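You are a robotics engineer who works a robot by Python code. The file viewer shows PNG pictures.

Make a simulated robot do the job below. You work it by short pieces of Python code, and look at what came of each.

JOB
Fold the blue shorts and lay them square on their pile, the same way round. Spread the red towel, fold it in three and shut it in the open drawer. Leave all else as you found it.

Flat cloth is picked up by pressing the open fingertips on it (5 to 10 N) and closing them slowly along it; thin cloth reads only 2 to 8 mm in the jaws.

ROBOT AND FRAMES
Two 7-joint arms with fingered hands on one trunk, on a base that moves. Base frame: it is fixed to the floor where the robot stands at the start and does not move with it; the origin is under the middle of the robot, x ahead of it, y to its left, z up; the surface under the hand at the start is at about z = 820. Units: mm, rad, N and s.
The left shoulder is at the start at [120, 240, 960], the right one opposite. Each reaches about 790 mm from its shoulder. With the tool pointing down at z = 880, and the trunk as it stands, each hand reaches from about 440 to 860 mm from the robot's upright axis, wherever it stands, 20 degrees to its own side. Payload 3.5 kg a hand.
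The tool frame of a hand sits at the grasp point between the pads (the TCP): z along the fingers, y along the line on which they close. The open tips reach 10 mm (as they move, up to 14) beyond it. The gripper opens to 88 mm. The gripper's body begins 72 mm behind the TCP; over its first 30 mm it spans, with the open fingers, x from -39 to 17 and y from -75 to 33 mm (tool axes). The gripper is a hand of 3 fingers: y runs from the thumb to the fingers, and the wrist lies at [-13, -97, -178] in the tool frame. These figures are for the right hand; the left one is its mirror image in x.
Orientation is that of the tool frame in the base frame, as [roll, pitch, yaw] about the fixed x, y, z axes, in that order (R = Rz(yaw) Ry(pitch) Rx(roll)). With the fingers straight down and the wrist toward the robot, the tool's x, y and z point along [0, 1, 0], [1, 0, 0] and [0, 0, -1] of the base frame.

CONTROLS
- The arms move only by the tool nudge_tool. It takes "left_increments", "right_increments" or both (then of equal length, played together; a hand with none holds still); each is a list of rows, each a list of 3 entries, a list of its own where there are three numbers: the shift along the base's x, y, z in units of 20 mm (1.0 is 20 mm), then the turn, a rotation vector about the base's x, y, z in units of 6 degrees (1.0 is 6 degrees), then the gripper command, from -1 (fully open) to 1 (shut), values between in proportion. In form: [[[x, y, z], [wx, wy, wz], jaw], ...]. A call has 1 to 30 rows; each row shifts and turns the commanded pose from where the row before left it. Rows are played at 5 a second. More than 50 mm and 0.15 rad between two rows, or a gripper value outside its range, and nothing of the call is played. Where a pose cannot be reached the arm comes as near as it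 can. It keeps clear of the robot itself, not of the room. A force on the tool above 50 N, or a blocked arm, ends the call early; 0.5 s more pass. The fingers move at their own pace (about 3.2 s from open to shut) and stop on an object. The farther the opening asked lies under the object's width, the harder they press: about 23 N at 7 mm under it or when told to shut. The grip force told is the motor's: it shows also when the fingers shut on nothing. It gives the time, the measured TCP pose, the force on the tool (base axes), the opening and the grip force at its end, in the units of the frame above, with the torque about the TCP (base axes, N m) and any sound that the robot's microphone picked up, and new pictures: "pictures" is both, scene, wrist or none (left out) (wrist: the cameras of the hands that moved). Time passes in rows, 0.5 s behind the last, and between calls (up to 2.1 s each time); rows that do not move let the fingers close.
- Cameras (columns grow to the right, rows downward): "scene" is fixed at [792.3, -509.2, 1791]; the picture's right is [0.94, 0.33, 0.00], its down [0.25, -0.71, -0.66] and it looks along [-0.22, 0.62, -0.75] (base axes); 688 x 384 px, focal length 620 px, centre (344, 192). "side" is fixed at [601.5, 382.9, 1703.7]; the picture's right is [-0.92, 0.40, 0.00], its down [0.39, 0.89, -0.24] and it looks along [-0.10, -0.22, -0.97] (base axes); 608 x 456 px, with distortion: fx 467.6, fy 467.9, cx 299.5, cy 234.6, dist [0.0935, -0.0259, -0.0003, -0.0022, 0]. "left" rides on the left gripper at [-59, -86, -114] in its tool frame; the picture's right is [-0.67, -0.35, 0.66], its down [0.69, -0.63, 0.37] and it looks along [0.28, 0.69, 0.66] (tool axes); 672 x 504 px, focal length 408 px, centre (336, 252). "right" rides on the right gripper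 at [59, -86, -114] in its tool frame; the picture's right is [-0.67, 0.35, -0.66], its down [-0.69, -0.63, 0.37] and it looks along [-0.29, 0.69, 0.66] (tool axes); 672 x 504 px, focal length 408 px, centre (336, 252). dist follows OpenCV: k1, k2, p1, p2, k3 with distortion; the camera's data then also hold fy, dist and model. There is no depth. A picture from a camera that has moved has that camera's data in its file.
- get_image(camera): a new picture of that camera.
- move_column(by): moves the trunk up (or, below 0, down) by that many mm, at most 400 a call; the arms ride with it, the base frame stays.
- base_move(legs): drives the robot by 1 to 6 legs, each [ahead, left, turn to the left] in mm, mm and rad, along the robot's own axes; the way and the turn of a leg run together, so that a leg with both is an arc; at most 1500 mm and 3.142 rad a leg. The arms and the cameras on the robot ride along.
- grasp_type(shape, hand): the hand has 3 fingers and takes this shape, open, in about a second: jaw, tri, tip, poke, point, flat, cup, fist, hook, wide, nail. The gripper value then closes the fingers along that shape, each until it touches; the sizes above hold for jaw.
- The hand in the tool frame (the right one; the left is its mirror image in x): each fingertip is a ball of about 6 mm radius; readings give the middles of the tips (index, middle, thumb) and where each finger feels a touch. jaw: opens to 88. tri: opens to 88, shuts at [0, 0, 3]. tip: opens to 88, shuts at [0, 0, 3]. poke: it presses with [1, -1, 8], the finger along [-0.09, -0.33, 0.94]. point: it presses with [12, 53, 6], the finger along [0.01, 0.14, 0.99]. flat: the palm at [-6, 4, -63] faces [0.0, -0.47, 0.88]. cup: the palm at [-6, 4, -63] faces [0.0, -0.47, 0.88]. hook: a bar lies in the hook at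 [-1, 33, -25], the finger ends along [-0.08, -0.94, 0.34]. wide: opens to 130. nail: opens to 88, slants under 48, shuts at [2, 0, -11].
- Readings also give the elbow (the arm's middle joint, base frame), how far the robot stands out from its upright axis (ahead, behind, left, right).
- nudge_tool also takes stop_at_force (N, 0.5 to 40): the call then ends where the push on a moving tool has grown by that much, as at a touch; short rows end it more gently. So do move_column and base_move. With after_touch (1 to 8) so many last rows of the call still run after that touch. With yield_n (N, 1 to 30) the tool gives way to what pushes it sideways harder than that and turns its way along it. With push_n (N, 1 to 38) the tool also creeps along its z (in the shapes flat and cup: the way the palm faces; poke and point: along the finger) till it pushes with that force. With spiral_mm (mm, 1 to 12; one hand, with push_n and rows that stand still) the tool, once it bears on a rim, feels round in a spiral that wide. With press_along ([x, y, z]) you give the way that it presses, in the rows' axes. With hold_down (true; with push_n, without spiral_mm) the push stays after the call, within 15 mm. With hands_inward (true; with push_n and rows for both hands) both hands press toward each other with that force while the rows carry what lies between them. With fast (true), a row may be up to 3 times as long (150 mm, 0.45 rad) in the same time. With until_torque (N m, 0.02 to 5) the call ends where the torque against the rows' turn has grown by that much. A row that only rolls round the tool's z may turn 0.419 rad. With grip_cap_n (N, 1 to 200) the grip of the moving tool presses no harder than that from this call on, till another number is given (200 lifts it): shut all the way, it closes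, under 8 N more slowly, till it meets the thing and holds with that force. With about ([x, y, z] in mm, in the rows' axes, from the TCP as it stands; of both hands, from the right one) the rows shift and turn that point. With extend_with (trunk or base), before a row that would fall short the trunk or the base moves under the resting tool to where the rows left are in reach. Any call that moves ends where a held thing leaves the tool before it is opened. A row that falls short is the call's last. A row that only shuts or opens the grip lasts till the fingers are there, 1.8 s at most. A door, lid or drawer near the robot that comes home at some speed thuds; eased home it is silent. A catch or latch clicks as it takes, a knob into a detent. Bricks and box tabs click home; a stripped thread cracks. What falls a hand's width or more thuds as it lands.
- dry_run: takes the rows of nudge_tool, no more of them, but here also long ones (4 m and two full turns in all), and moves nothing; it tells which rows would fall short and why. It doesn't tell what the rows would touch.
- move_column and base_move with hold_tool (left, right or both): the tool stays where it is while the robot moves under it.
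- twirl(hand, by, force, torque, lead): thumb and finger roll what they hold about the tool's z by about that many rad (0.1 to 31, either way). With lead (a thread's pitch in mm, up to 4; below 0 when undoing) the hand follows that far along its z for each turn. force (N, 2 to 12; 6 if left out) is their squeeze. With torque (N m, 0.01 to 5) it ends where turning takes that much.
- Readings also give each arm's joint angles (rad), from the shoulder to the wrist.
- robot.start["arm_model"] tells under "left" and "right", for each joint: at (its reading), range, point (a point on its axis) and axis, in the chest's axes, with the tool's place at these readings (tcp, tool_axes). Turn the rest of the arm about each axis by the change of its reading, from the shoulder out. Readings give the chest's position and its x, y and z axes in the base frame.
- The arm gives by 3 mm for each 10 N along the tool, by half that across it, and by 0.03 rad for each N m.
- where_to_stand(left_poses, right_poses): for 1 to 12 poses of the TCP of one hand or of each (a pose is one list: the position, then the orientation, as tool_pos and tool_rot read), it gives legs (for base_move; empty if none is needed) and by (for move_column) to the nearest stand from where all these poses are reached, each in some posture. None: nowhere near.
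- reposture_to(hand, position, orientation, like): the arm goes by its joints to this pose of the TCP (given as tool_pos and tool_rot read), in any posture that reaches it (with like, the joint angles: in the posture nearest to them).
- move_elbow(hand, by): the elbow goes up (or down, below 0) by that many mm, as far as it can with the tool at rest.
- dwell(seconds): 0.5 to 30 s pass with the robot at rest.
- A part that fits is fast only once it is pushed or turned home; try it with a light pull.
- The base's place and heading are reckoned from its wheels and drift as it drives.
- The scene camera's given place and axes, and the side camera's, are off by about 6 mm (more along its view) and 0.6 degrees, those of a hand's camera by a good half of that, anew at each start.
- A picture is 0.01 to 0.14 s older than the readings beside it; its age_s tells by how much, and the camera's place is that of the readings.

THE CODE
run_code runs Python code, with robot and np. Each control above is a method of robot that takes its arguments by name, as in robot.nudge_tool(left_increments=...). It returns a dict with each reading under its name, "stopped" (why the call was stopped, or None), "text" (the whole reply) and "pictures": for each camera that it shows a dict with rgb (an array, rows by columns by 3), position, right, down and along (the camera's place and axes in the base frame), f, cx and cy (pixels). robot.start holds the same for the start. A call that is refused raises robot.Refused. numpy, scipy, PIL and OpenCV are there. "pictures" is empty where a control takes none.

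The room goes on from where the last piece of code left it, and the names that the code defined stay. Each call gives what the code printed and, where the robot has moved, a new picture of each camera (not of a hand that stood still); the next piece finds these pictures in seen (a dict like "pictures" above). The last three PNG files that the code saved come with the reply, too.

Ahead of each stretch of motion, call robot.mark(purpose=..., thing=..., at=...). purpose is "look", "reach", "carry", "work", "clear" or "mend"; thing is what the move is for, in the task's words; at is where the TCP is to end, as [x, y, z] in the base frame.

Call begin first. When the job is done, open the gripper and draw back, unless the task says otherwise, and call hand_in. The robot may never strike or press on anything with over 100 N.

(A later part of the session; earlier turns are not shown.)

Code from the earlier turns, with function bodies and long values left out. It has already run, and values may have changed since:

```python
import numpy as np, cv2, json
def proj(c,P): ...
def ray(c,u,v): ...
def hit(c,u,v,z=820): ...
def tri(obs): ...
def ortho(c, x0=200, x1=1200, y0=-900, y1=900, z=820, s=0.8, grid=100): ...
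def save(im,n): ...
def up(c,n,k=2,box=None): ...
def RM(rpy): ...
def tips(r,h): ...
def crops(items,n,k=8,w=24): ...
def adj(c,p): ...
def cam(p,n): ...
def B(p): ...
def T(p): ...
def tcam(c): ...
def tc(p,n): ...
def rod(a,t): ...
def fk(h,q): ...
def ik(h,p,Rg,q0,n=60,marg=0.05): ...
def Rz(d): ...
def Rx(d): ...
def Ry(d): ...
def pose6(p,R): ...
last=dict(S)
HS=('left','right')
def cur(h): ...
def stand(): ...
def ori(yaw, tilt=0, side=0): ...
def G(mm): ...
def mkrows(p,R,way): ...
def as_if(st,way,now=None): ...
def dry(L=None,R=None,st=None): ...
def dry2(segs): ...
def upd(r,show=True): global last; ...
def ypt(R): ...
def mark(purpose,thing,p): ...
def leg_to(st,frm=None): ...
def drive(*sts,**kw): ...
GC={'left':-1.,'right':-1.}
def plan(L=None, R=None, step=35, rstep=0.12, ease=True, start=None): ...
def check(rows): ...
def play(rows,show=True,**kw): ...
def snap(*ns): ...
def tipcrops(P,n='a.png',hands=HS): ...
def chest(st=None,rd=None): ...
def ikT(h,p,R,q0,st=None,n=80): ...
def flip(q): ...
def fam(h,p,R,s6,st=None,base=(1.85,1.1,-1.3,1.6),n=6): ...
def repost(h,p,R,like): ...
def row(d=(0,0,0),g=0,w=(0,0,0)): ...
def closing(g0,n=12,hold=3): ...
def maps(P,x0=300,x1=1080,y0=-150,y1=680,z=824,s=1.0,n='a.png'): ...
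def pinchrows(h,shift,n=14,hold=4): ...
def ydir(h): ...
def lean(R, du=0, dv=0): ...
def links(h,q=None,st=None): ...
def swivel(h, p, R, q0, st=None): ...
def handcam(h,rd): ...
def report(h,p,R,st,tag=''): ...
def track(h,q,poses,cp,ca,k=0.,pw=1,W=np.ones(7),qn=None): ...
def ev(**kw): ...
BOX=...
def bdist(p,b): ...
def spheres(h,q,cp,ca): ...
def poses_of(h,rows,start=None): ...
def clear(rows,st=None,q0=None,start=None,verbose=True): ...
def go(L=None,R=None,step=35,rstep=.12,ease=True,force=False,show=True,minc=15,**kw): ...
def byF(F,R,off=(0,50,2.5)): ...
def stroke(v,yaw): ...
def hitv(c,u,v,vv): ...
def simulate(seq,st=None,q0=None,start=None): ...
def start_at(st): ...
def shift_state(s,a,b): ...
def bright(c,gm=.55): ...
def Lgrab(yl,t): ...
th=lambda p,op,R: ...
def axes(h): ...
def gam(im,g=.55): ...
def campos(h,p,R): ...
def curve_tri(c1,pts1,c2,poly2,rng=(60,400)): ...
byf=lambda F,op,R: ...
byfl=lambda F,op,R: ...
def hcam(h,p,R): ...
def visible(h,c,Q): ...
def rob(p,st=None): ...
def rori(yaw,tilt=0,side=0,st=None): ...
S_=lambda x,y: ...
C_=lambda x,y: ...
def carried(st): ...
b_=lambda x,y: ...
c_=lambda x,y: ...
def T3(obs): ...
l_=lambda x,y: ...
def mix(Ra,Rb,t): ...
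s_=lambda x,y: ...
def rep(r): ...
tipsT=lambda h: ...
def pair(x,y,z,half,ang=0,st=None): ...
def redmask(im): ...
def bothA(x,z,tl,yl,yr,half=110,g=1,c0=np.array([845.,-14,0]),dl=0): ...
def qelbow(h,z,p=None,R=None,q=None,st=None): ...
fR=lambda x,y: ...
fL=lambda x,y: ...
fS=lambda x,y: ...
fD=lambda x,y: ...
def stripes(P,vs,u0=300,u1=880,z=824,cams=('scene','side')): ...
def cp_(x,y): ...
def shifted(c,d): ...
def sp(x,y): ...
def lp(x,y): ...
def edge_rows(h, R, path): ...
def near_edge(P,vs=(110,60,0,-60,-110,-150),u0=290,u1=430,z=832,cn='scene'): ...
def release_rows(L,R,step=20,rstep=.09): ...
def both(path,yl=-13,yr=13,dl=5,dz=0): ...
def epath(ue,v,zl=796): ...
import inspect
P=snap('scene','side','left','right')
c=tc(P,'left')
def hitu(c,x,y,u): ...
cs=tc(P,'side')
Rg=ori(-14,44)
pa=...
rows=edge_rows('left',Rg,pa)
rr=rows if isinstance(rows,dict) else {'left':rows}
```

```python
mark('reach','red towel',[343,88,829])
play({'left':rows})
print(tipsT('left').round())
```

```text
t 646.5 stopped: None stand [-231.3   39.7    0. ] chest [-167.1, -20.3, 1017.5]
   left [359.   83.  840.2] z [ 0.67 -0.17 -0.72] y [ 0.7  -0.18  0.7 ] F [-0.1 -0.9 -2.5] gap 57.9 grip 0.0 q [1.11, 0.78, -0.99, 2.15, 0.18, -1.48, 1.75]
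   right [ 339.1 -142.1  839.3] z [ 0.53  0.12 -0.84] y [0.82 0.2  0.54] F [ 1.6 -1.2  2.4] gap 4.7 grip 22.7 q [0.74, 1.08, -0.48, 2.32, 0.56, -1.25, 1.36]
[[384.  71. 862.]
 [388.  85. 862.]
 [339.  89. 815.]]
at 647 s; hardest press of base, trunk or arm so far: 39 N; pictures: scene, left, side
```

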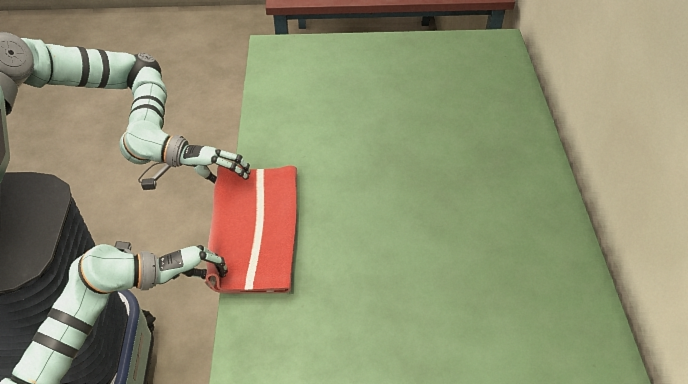

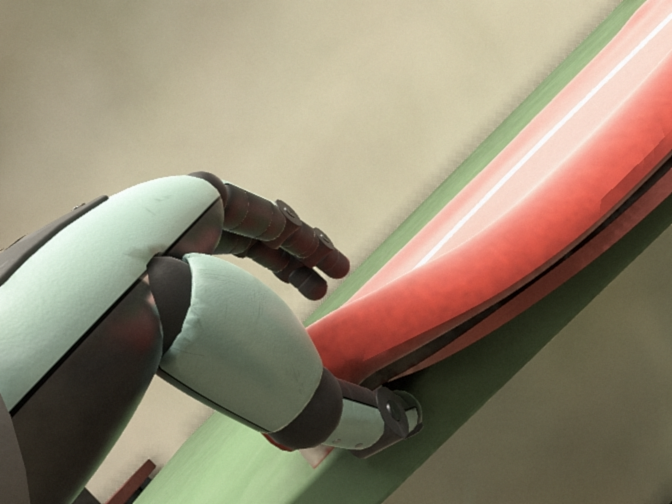

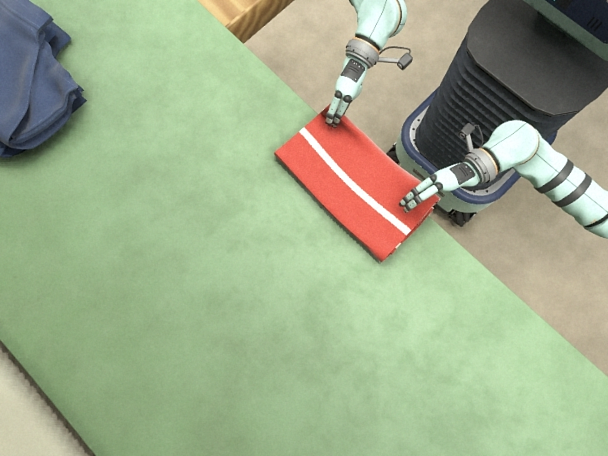

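```python
pa=[([336,89,818],52),([337,89,821],46),([337,89,822],40)]+[([338,89,823],o) for o in (34,28,22,16,10,4,0,0,0)]
rows=edge_rows('left',Rg,pa)
print(check({'left':rows}))
play({'left':rows})
print(tipsT('left').round()); print(last['text'][-1500:])
```

```text
(True, 'every row is in reach')
t 649.6 stopped: None stand [-231.3   39.7    0. ] chest [-167.4, -20.7, 1017.6]
   left [340.9  88.  832.1] z [ 0.68 -0.17 -0.71] y [ 0.69 -0.18  0.7 ] F [ 0.9 -2.8  4.6] gap 2.6 grip 22.8 q [1.06, 0.78, -0.99, 2.21, 0.14, -1.51, 1.76]
   right [ 338.8 -142.2  839.3] z [ 0.53  0.12 -0.84] y [0.82 0.2  0.54] F [ 1.8 -0.9  2.3] gap 4.7 grip 23.2 q [0.74, 1.08, -0.48, 2.31, 0.56, -1.25, 1.36]
[[347.  81. 834.]
 [352.  95. 836.]
 [336.  89. 824.]]
t: 649.6
left_tool_pos: [285.8, 205.6, 832.1]
left_tool_rot: [2.367, -0.001, 1.693]
left_ft_force: [1.9, -2.3, 4.6]
left_mean force: [1.59, -2.14, 4.0]
left_moment: [-0.14, -0.06, 0.17]
left_finger_gap: 2.6
left_grasp_force: 22.8
left_shape: jaw
left_fingertips: [[-5.0, 6.7, 3.9], [9.9, 9.4, 3.8], [-0.5, -8.6, 2.3]]
left_joint angles: [1.056, 0.784, -0.991, 2.21, 0.136, -1.508, 1.758]
left_elbow: [-58.0, 437.0, 851.0]
right_tool_pos: [367.3, -9.7, 839.3]
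right_tool_rot: [2.569, 0.006, 2.18]
right_ft_force: [2.0, -0.2, 2.3]
right_mean force: [1.94, -0.26, 2.27]
right_moment: [0.06, -0.21, 0.15]
right_finger_gap: 4.7
right_grasp_force: 23.2
right_shape: jaw
right_fingertips: [[3.8, 7.5, 2.8], [-7.4, 9.8, 3.4], [-0.2, -8.2, 1.6]]
right_joint angles: [0.735, 1.08, -0.485, 2.314, 0.564, -1.246, 1.365]
right_elbow: [177.0, -397.0, 874.0]
left joints allow a turn about the tool's z of: [3.84, -1.396]
trunk travel left (down, up): [-106.0, 349.0]
robot x, y, heading: [-230.0, -46.8, 0.371]
stands out: [600.0, 260.0, 450.0, 550.0]
chest position: [-167.4, -20.7, 1017.6]
chest axes: [[0.885, 0.3427, -0.3152], [-0.361, 0.9326, 0.0004], [0.2941, 0.1134, 0.949]]
hardest press of base, trunk or arm so far: 39 N
stops so far: 2
at 650 s; hardest press of base, trunk or arm so far: 39 N; pictures: scene, left, side
```

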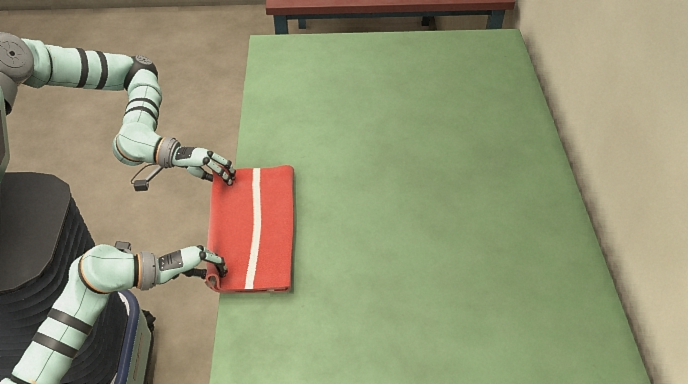

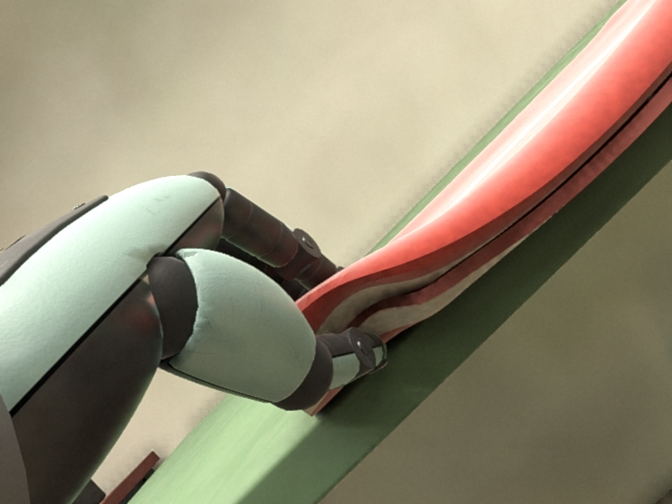

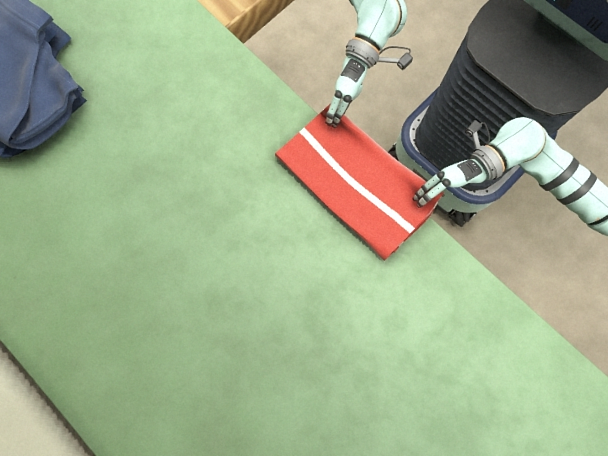

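```python
P=snap('scene','side','left','right')
up(P['left'],'a.png',4,box=(260,220,520,440)); up(P['right'],'b.png',4,box=(200,240,460,450)); up(P['scene'],'c.png',6,box=(170,150,320,310))
```

```text
at 650 s; hardest press of base, trunk or arm so far: 39 N; pictures: a.png, b.png, c.png
```

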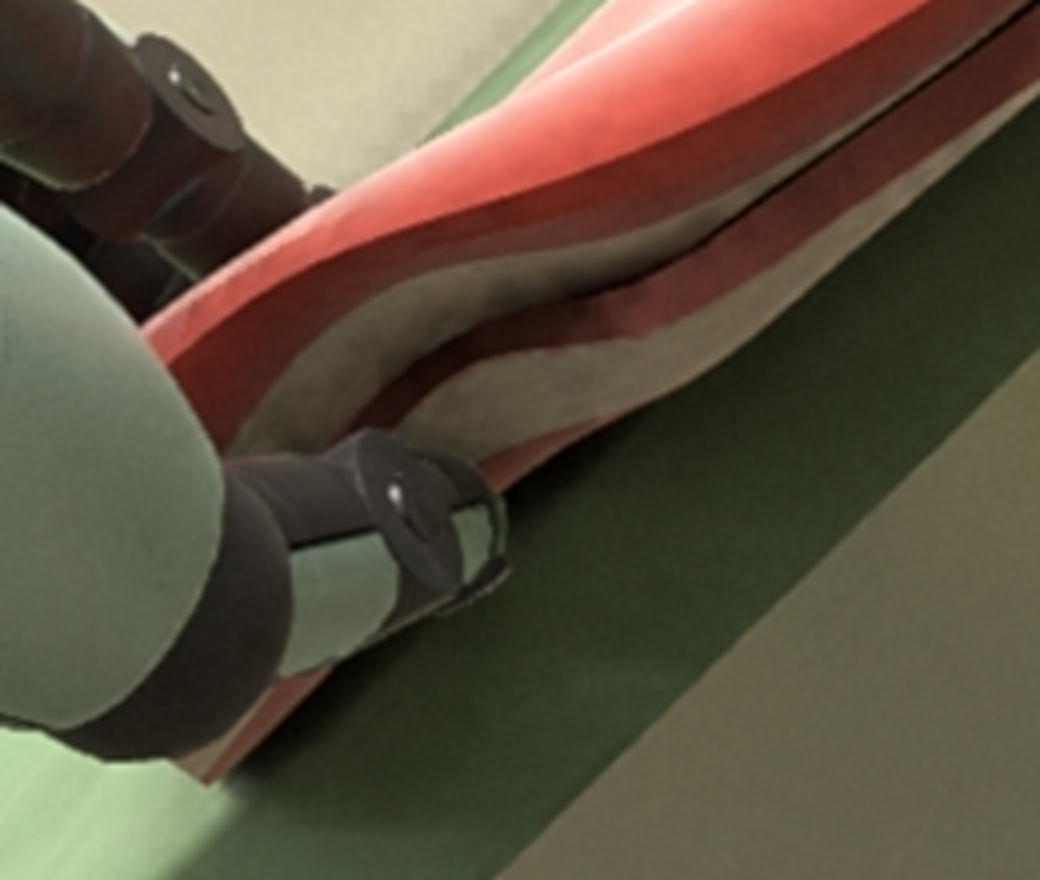

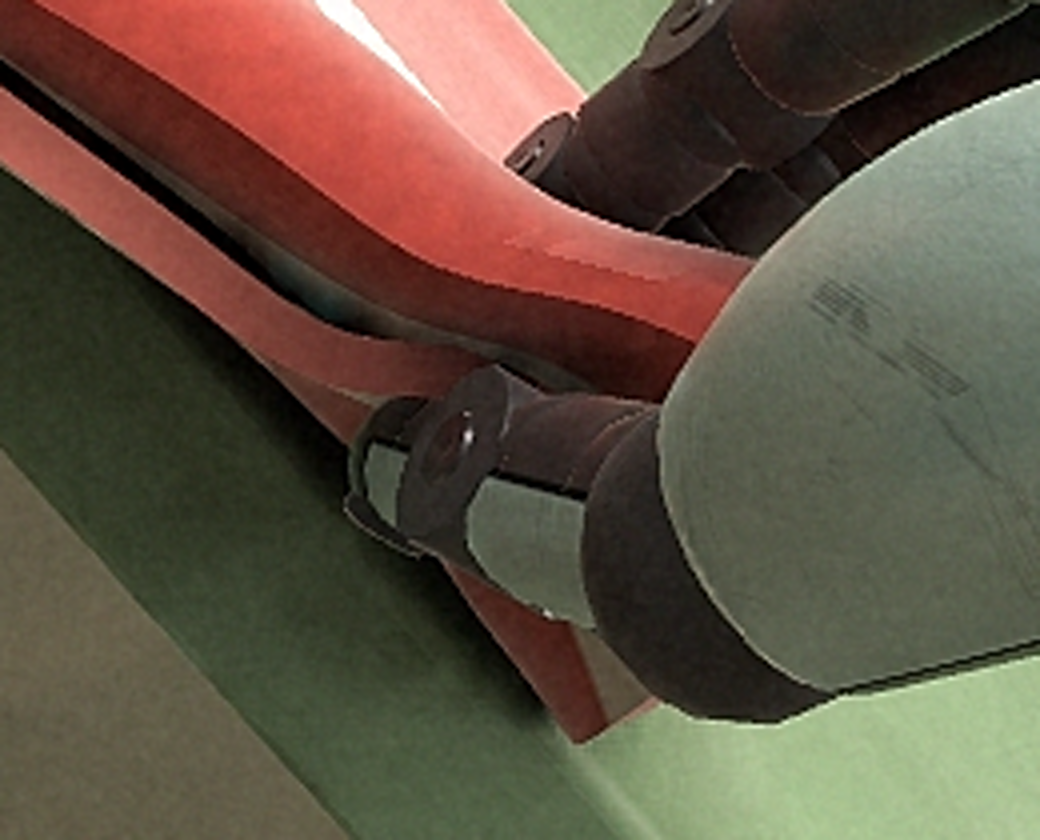

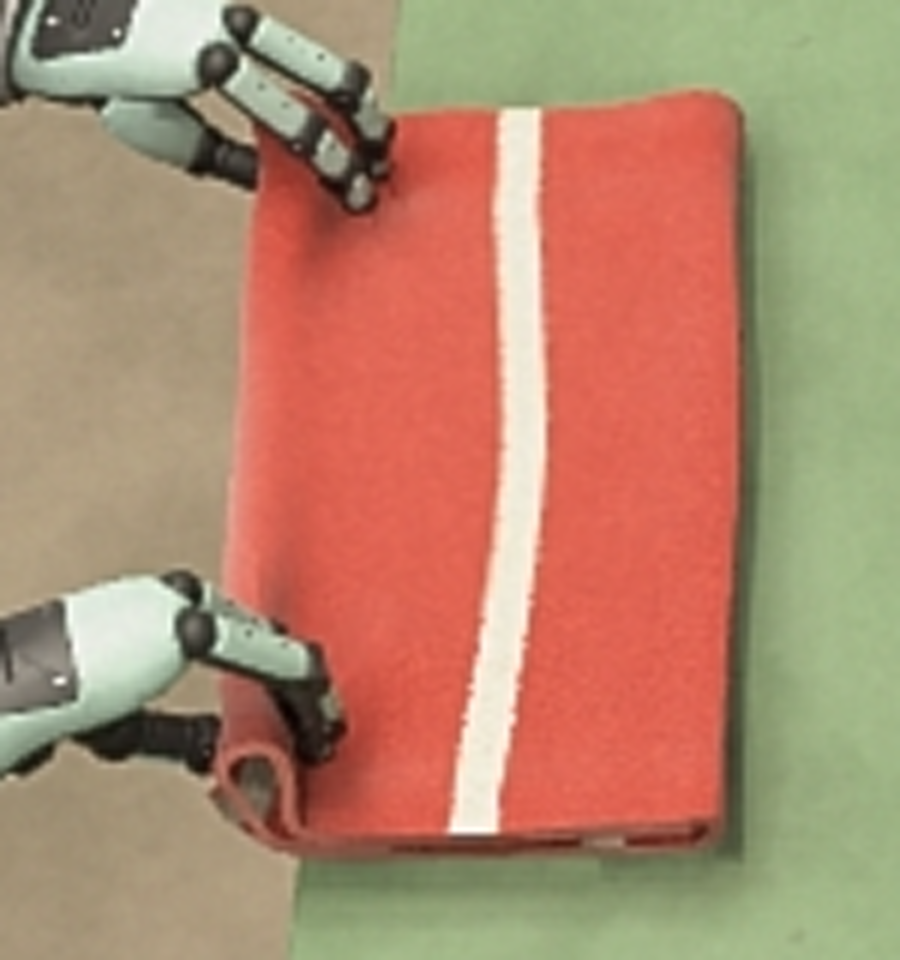

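```python
vL,vR=88,-142
L,Rr=both([(350,862,33),(382,925,23),(420,992,14)],yl=-14,yr=14,dl=2)
q,s=simulate([('lift',L,Rr)])
print(check(plan(L,Rr,step=16)))
```

```text
lift
  clr left (97, 'cuff', 'table', 0) elbow end [188. 360. 999.] q [1.65, 0.71, -0.68, 1.67, 1.37, -1.86, 1.41] margin 0.30 err 0
  clr right (22, 'elbow', 'drawer', 0) elbow end [ 132. -384. 1003.] q [1.48, 1.07, -0.58, 1.78, 1.51, -1.65, 1.16] margin 0.21 err 0
(True, 'every row is in reach')
at 650 s; hardest press of base, trunk or arm so far: 39 N; pictures: scene, side
```

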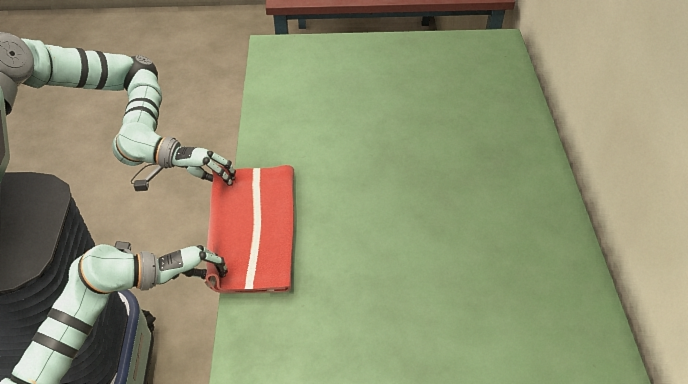

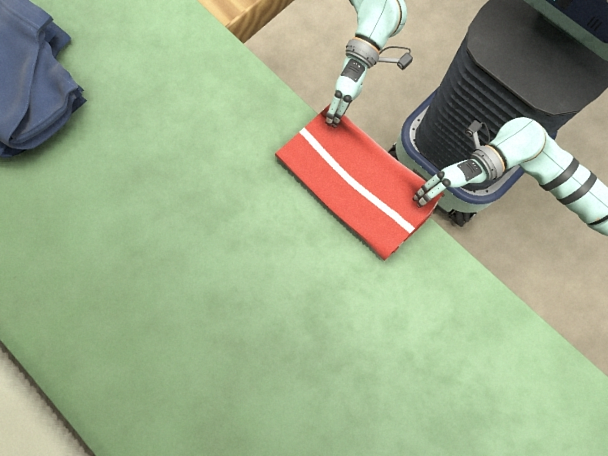

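```python
L,Rr=both([(345,862,33),(376,925,23),(420,992,14)],yl=-14,yr=14,dl=2)
mark('carry','red towel',[420,-27,992])
go(L,Rr,step=15,rstep=.07)
```

```text
t 653.0 stopped: None stand [-231.3   39.7    0. ] chest [-166.2, -20.0, 1016.8]
   left [422.   87.9 990.5] z [ 0.23 -0.06 -0.97] y [ 0.94 -0.24  0.24] F [-1.2 -0.9 -2. ] gap 1.9 grip 22.9 q [1.65, 0.72, -0.69, 1.69, 1.38, -1.86, 1.42]
   right [ 420.5 -141.3  991.3] z [ 0.24  0.06 -0.97] y [0.94 0.24 0.25] F [ 0.8  0.  -1.6] gap 2.8 grip 23.1 q [1.48, 1.09, -0.58, 1.8, 1.51, -1.64, 1.16]
at 653 s; hardest press of base, trunk or arm so far: 39 N; pictures: scene, right, left, side
```

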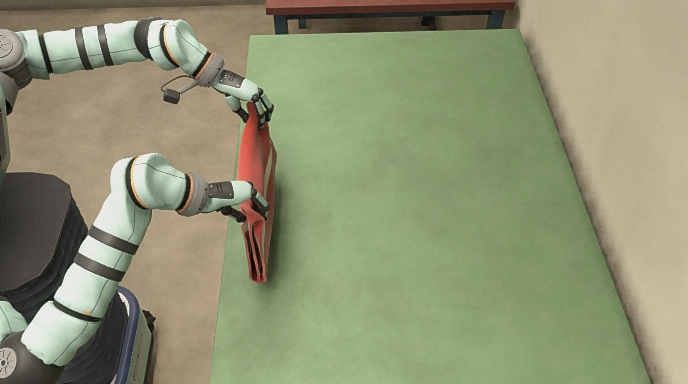

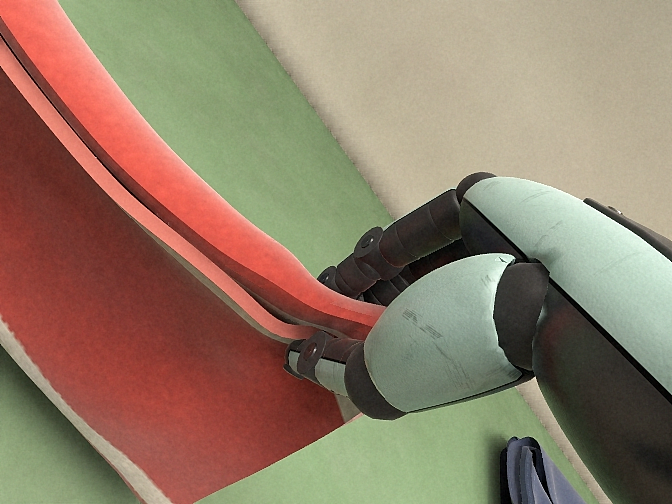

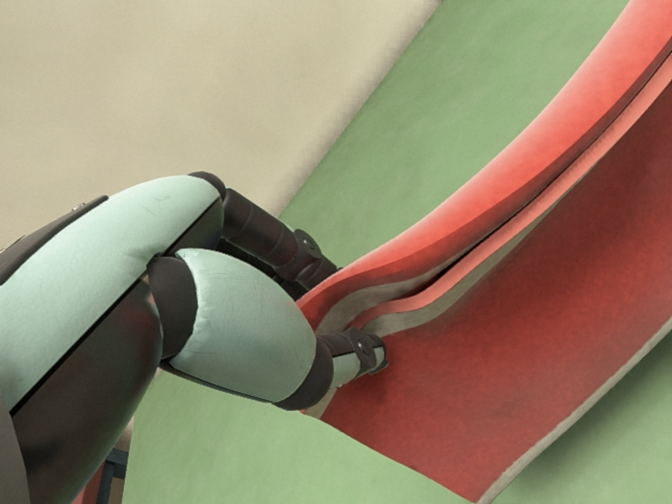

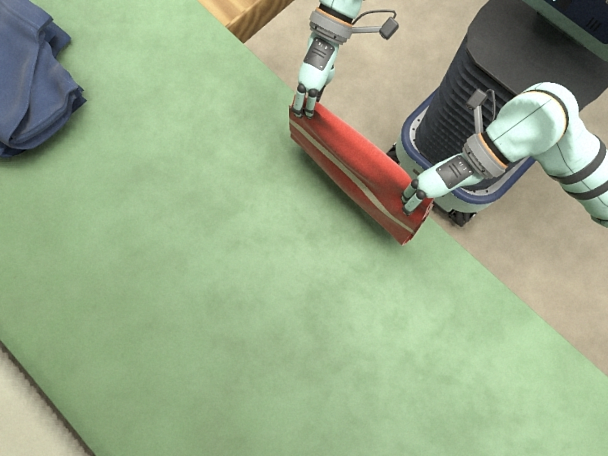

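```python
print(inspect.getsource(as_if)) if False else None
BOX0=dict(BOX)
BOX.pop('drawer')
BOX['panel']=([48,-866,709],[76,-460,796])
BOX['dsideL']=([76,-490,709],[345,-474,788]); BOX['dsideR']=([76,-850,709],[345,-834,788])
for st in [(-335,-610,0),(-335,-650,0)]:
    du=st[0]-stand()[0]; dv=st[1]-stand()[1]
    s0={h:(cur(h)[0]+[du,dv,0],cur(h)[1]) for h in HS}
    vL,vR=-662+115,-662-115
    L,Rr=both([(316,900,12),(316,856,12),(290,815,14),(250,778,17),(205,752,20)],yl=-14,yr=14,dl=2)
    print(st); simulate([('lay',L,Rr)],st=st,start=s0)
```

```text
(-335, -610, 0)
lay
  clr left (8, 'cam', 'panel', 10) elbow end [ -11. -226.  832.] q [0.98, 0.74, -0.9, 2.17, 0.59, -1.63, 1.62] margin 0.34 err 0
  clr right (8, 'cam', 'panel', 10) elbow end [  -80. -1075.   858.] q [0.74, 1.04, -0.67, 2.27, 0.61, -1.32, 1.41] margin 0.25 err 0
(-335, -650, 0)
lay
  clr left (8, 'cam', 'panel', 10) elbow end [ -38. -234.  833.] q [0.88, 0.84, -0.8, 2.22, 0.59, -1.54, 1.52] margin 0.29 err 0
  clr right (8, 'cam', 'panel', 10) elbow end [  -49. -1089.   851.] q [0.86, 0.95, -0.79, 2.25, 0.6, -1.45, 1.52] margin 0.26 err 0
at 653 s; hardest press of base, trunk or arm so far: 39 N; pictures: none, as the robot has not moved
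```

```python
mark('carry','red towel',[316,-662,991])
r=drive((-335,-610,0))
```

```text
t 657.1 stopped: None stand [-3.333e+02 -6.002e+02 -1.000e-01] chest [-28.5, -655.9, 1016.8]
   left [ 320.2 -553.6  990.1] z [ 0.23 -0.06 -0.97] y [ 0.94 -0.24  0.24] F [-1.4 -1.7 -2.4] gap 1.9 grip 22.8 q [1.65, 0.72, -0.69, 1.69, 1.38, -1.86, 1.42]
   right [ 318.  -783.6  991.2] z [ 0.23  0.06 -0.97] y [0.94 0.24 0.24] F [ 1.9  0.9 -1.2] gap 2.8 grip 23.5 q [1.48, 1.09, -0.58, 1.8, 1.52, -1.64, 1.16]
at 657 s; hardest press of base, trunk or arm so far: 39 N; pictures: scene, right, left, side
```

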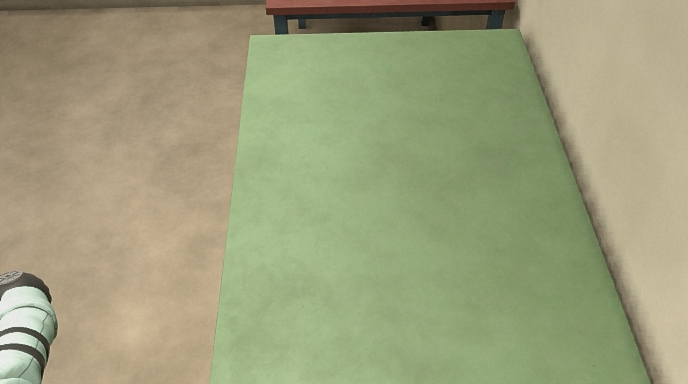

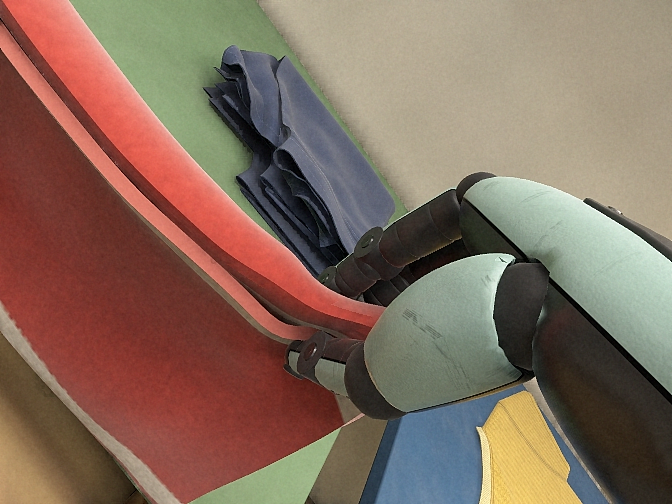

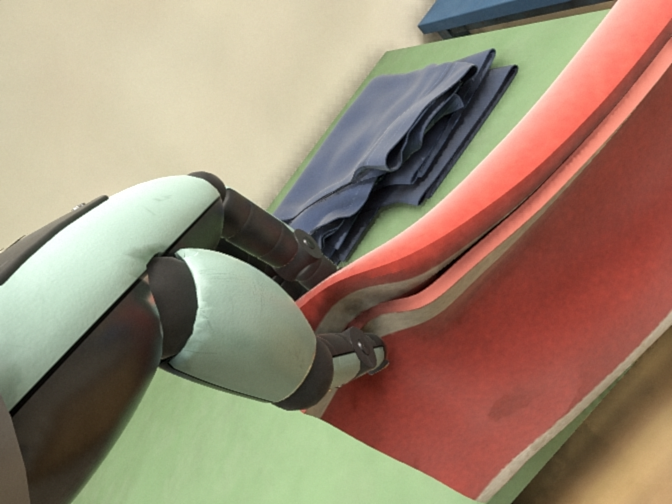

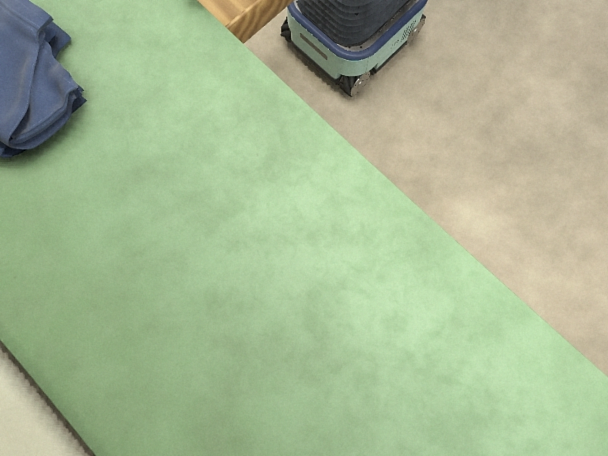

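```python
P=snap('side','left','right')
def bright(im,g=.6): return (255*(im/255.)**g).astype('uint8')
up(bright(P['right']['rgb']),'a.png',4,box=(0,290,260,504)); up(bright(P['left']['rgb']),'b.png',4,box=(440,300,672,504))
cr=tc(P,'right'); cl=tc(P,'left')
print('right end',[hit(cr,x,y).round() for x,y in [(343,430),(306,502)]], [hit(cl,x,y).round() for x,y in [(386,52),(608,11)]])
print('blue bench',[hit(cr,x,y,840).round() for x,y in [(386,422),(360,502)]])
a=ortho(cr,150,950,-1000,-350,820,1.0,50); b=ortho(cl,150,950,-1000,-350,820,1.0,50)
save(np.hstack([b,a]),'c.png')
```

```text
right end [array([ 476., -916.,  820.]), array([ 396., -913.,  820.])] [array([1031., -906.,  820.]), array([ 538., -901.,  820.])]
blue bench [array([ 509., -945.,  840.]), array([ 419., -945.,  840.])]
at 657 s; hardest press of base, trunk or arm so far: 39 N; pictures: a.png, b.png, c.png
```

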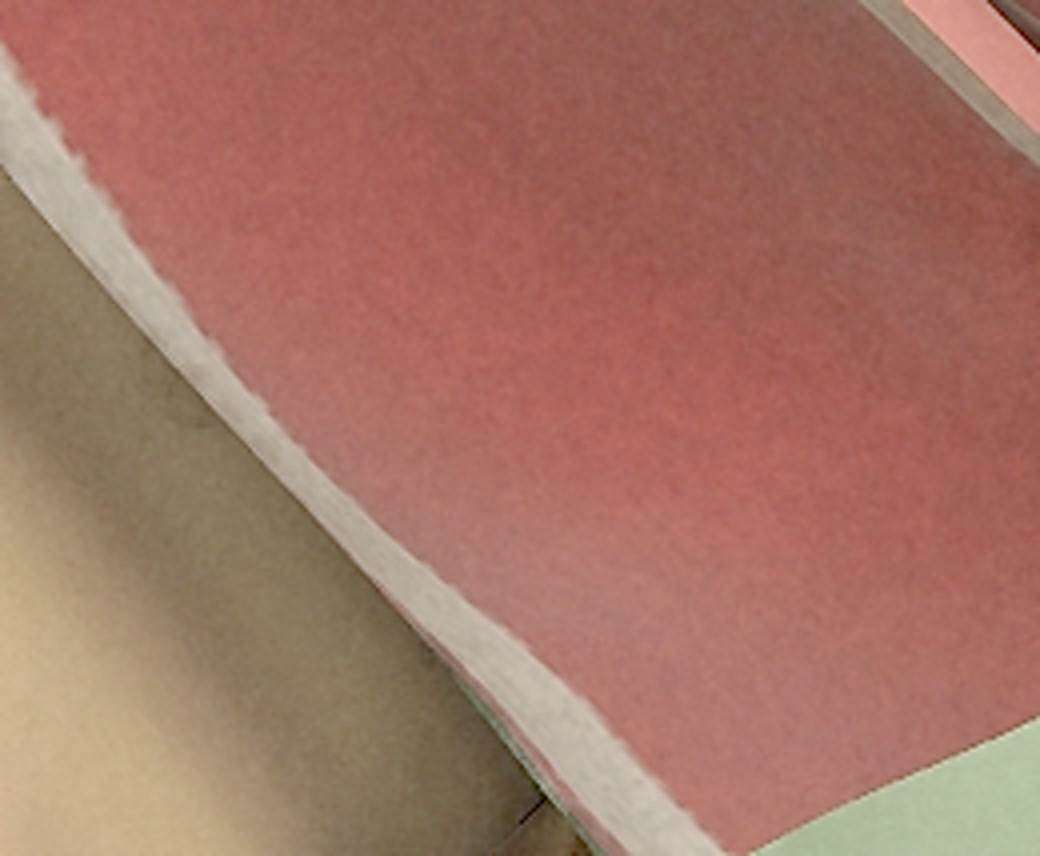

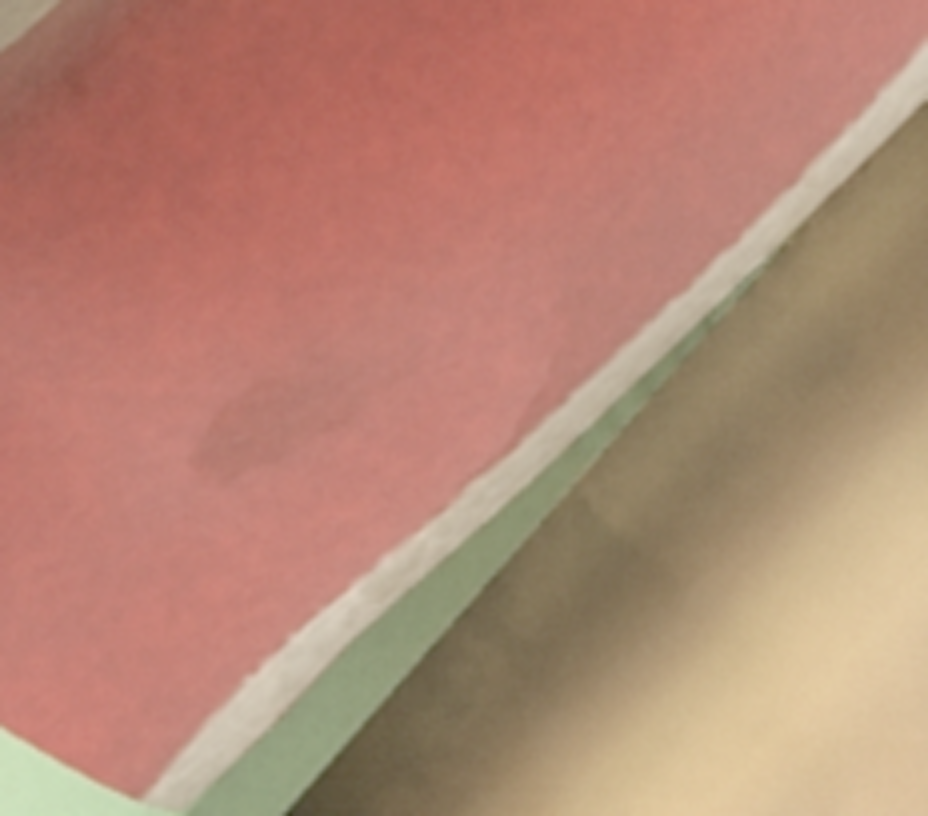

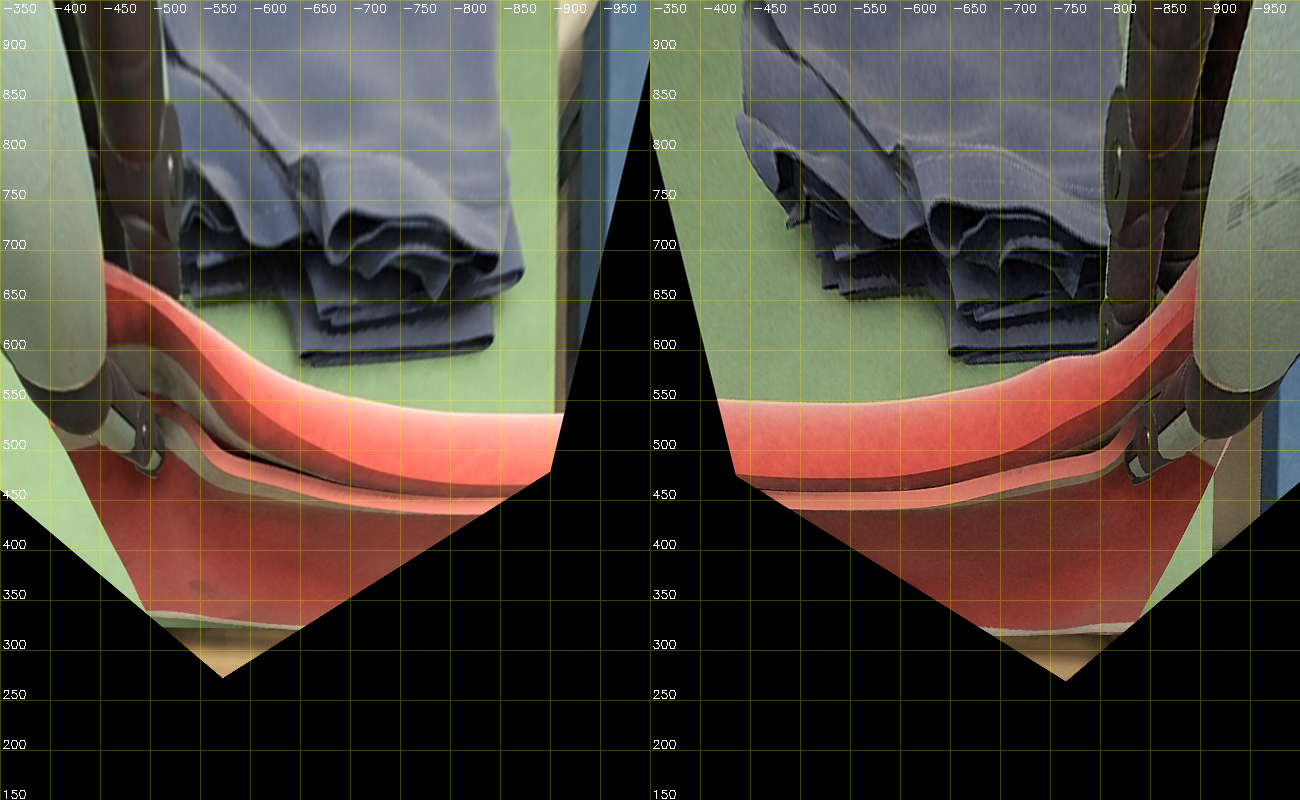

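```python
print('floor/right wall',[hit(cr,x,y,720).round() for x,y in [(136.2,489.5),(130,495.5)]])
print('slab bottom L',[hit(cl,x,y,792).round() for x,y in [(511.8,503),(630,369)]])
print('slab bottom R',[hit(cr,x,y,792).round() for x,y in [(148,503),(115,462)]])
print('towel bottom right',[hit(cr,184,503,z).round() for z in (850,860,870)],'left',[hit(cl,477,500,z).round() for z in (850,860,870)])
print('towel top right',hitu(cr,360,413,312).round(),'left',hitu(cl,302,411,312).round())
up(bright(P['right']['rgb'],.5),'a.png',10,box=(70,440,190,504))
cs=tc(P,'side'); up(P['side'],'b.png',5,box=(180,0,440,110))
print([hit(cs,x,y,z).round() for x,y,z in [(243,42,711),(226,25,787)]])
```

```text
floor/right wall [array([ 361., -830.,  720.]), array([ 355., -829.,  720.])]
slab bottom L [array([ 336., -505.,  792.]), array([ 335., -618.,  792.])]
slab bottom R [array([ 328., -826.,  792.]), array([ 329., -793.,  792.])]
towel bottom right [array([ 314., -827.,  850.]), array([ 309., -824.,  860.]), array([ 304., -821.,  870.])] left [array([ 322., -507.,  850.]), array([ 317., -510.,  860.]), array([ 311., -514.,  870.])]
towel top right [ 312. -818.  984.] left [ 312. -521.  990.]
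[array([ 296., -466.,  711.]), array([ 325., -476.,  787.])]
at 657 s; hardest press of base, trunk or arm so far: 39 N; pictures: a.png, b.png
```

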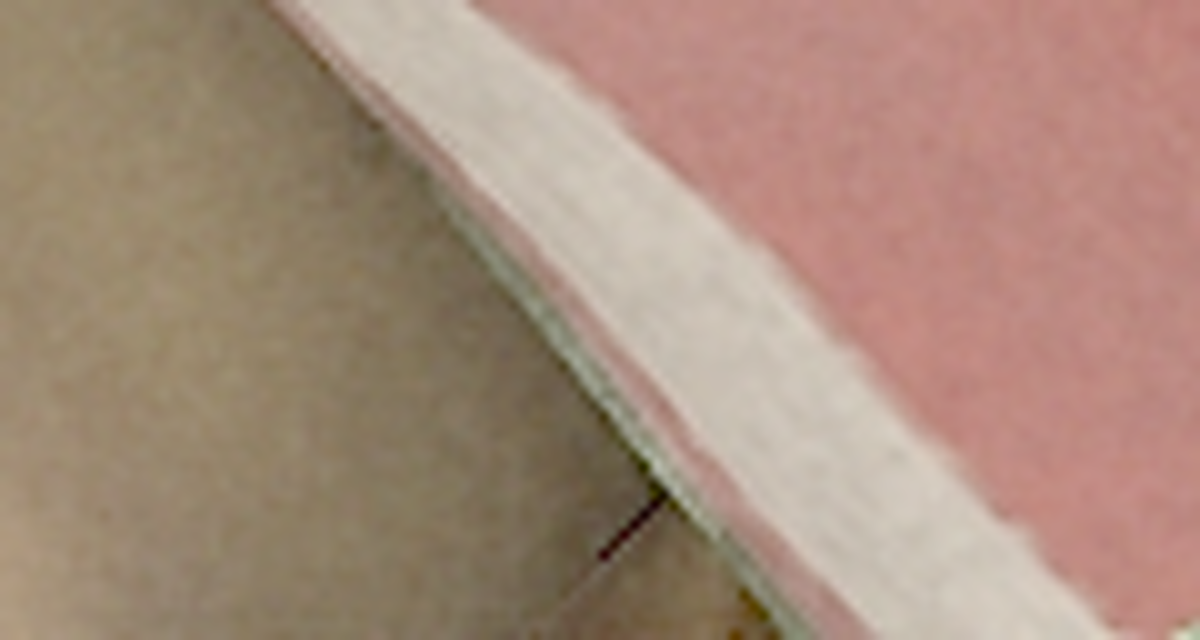

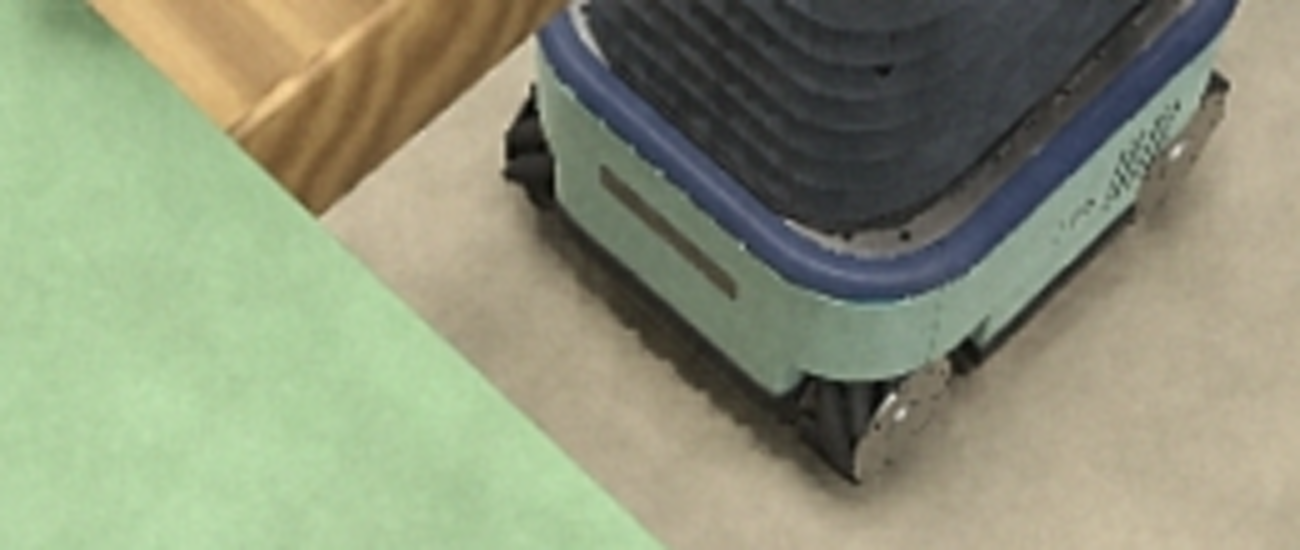

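```python
BOX['table']=([329,-922,790],[1055,622,820])
BOX['panel']=([38,-862,709],[66,-458,796])
BOX['dsideL']=([66,-486,709],[335,-472,788]); BOX['dsideR']=([66,-844,709],[335,-830,788])
vL,vR=-553.6+12,-783.6+12
L1,R1=both([(304,960,14),(300,890,14)],yl=-14,yr=14,dl=2)
L2,R2=both([(297,862,14),(284,845,15),(255,818,17),(220,788,20),(186,761,22)],yl=-14,yr=14,dl=2)
simulate([('down',L1,R1),('lay',L2,R2)])
print(check(plan(L1+L2,R1+R2)))
mark('carry','red towel',[186,-657,761])
go(L1,R1,step=14)
```

```text
down
  clr left (168, 'cuff', 'dsideL', 5) elbow end [  65. -251.  935.] q [1.41, 0.75, -0.75, 1.85, 1.16, -1.72, 1.45] margin 0.66 err 0
  clr right (162, 'fore1', 'panel', 5) elbow end [   11. -1039.   949.] q [1.25, 1.06, -0.63, 1.95, 1.25, -1.5, 1.24] margin 0.57 err 0
lay
  clr left (13, 'cam', 'panel', 7) elbow end [ -12. -215.  832.] q [0.98, 0.76, -0.94, 2.26, 0.56, -1.71, 1.69] margin 0.25 err 0
  clr right (13, 'cam', 'panel', 7) elbow end [  -91. -1078.   863.] q [0.69, 1.08, -0.66, 2.36, 0.56, -1.34, 1.47] margin 0.15 err 0
(True, 'every row is in reach')
t 659.7 stopped: None stand [-3.334e+02 -6.001e+02 -1.000e-01] chest [-28.4, -656.6, 1016.8]
   left [ 301.7 -542.5  889.9] z [ 0.24 -0.06 -0.97] y [ 0.94 -0.24  0.24] F [ 1.  -0.9 -1.6] gap 1.9 grip 23.2 q [1.41, 0.75, -0.74, 1.86, 1.16, -1.73, 1.45]
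   right [ 299.7 -772.4  889.9] z [ 0.23  0.06 -0.97] y [0.94 0.24 0.24] F [ 1.3  0.7 -0.6] gap 2.8 grip 23.0 q [1.25, 1.06, -0.62, 1.96, 1.26, -1.5, 1.23]
at 660 s; hardest press of base, trunk or arm so far: 39 N; pictures: scene, right, left, side
```

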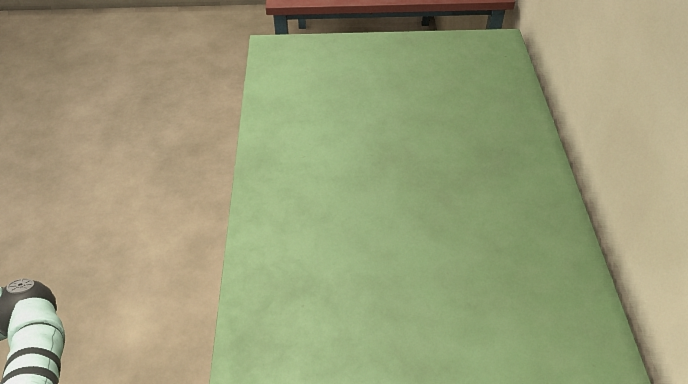

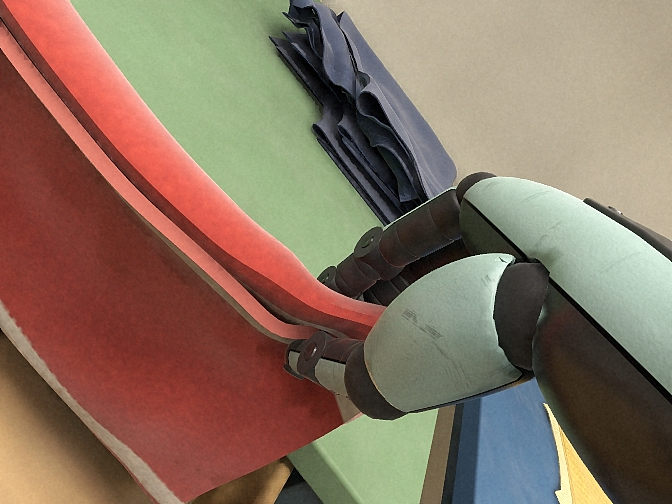

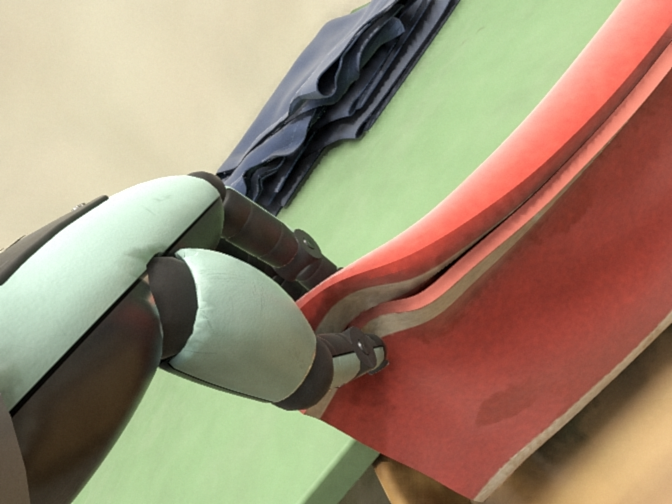

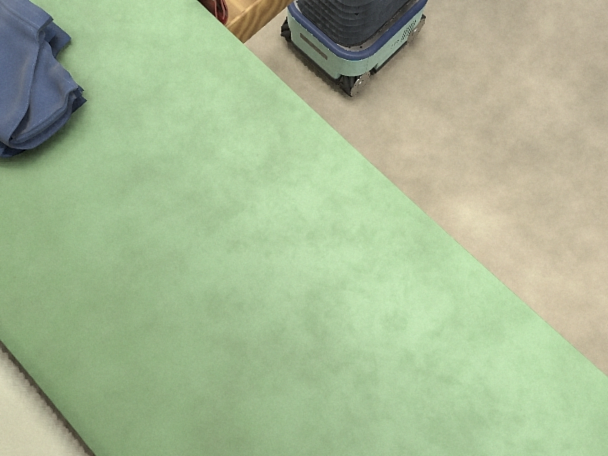

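```python
P=snap('side','left','right'); cr=tc(P,'right'); cl=tc(P,'left')
up(bright(P['right']['rgb'],.55),'a.png',5,box=(140,400,360,504)); up(bright(P['left']['rgb'],.55),'b.png',5,box=(290,400,520,504)); up(P['side'],'c.png',8,box=(180,0,300,60))
print('right rim',[hit(cr,x,y,787).round() for x,y in [(280,462),(256,500),(290,468),(272,502)]])
print('left rim',[hit(cl,x,y,787).round() for x,y in [(382,462),(405,502),(373,468),(390,502)]])
print('towel R',[hitu(cr,x,y,296).round() for x,y in [(188,502),(283,458),(340,425)]],'L',[hitu(cl,x,y,298).round() for x,y in [(474,500),(382,455),(320,421)]])
```

```text
right rim [array([ 329., -833.,  787.]), array([ 303., -833.,  787.]), array([ 332., -841.,  787.]), array([ 310., -841.,  787.])]
left rim [array([ 337., -474.,  787.]), array([ 310., -475.,  787.]), array([ 340., -467.,  787.]), array([ 317., -467.,  787.])]
towel R [array([ 296., -815.,  753.]), array([ 296., -813.,  832.]), array([ 296., -809.,  870.])] L [array([ 298., -498.,  763.]), array([ 298., -502.,  838.]), array([ 298., -505.,  877.])]
at 660 s; hardest press of base, trunk or arm so far: 39 N; pictures: a.png, b.png, c.png
```

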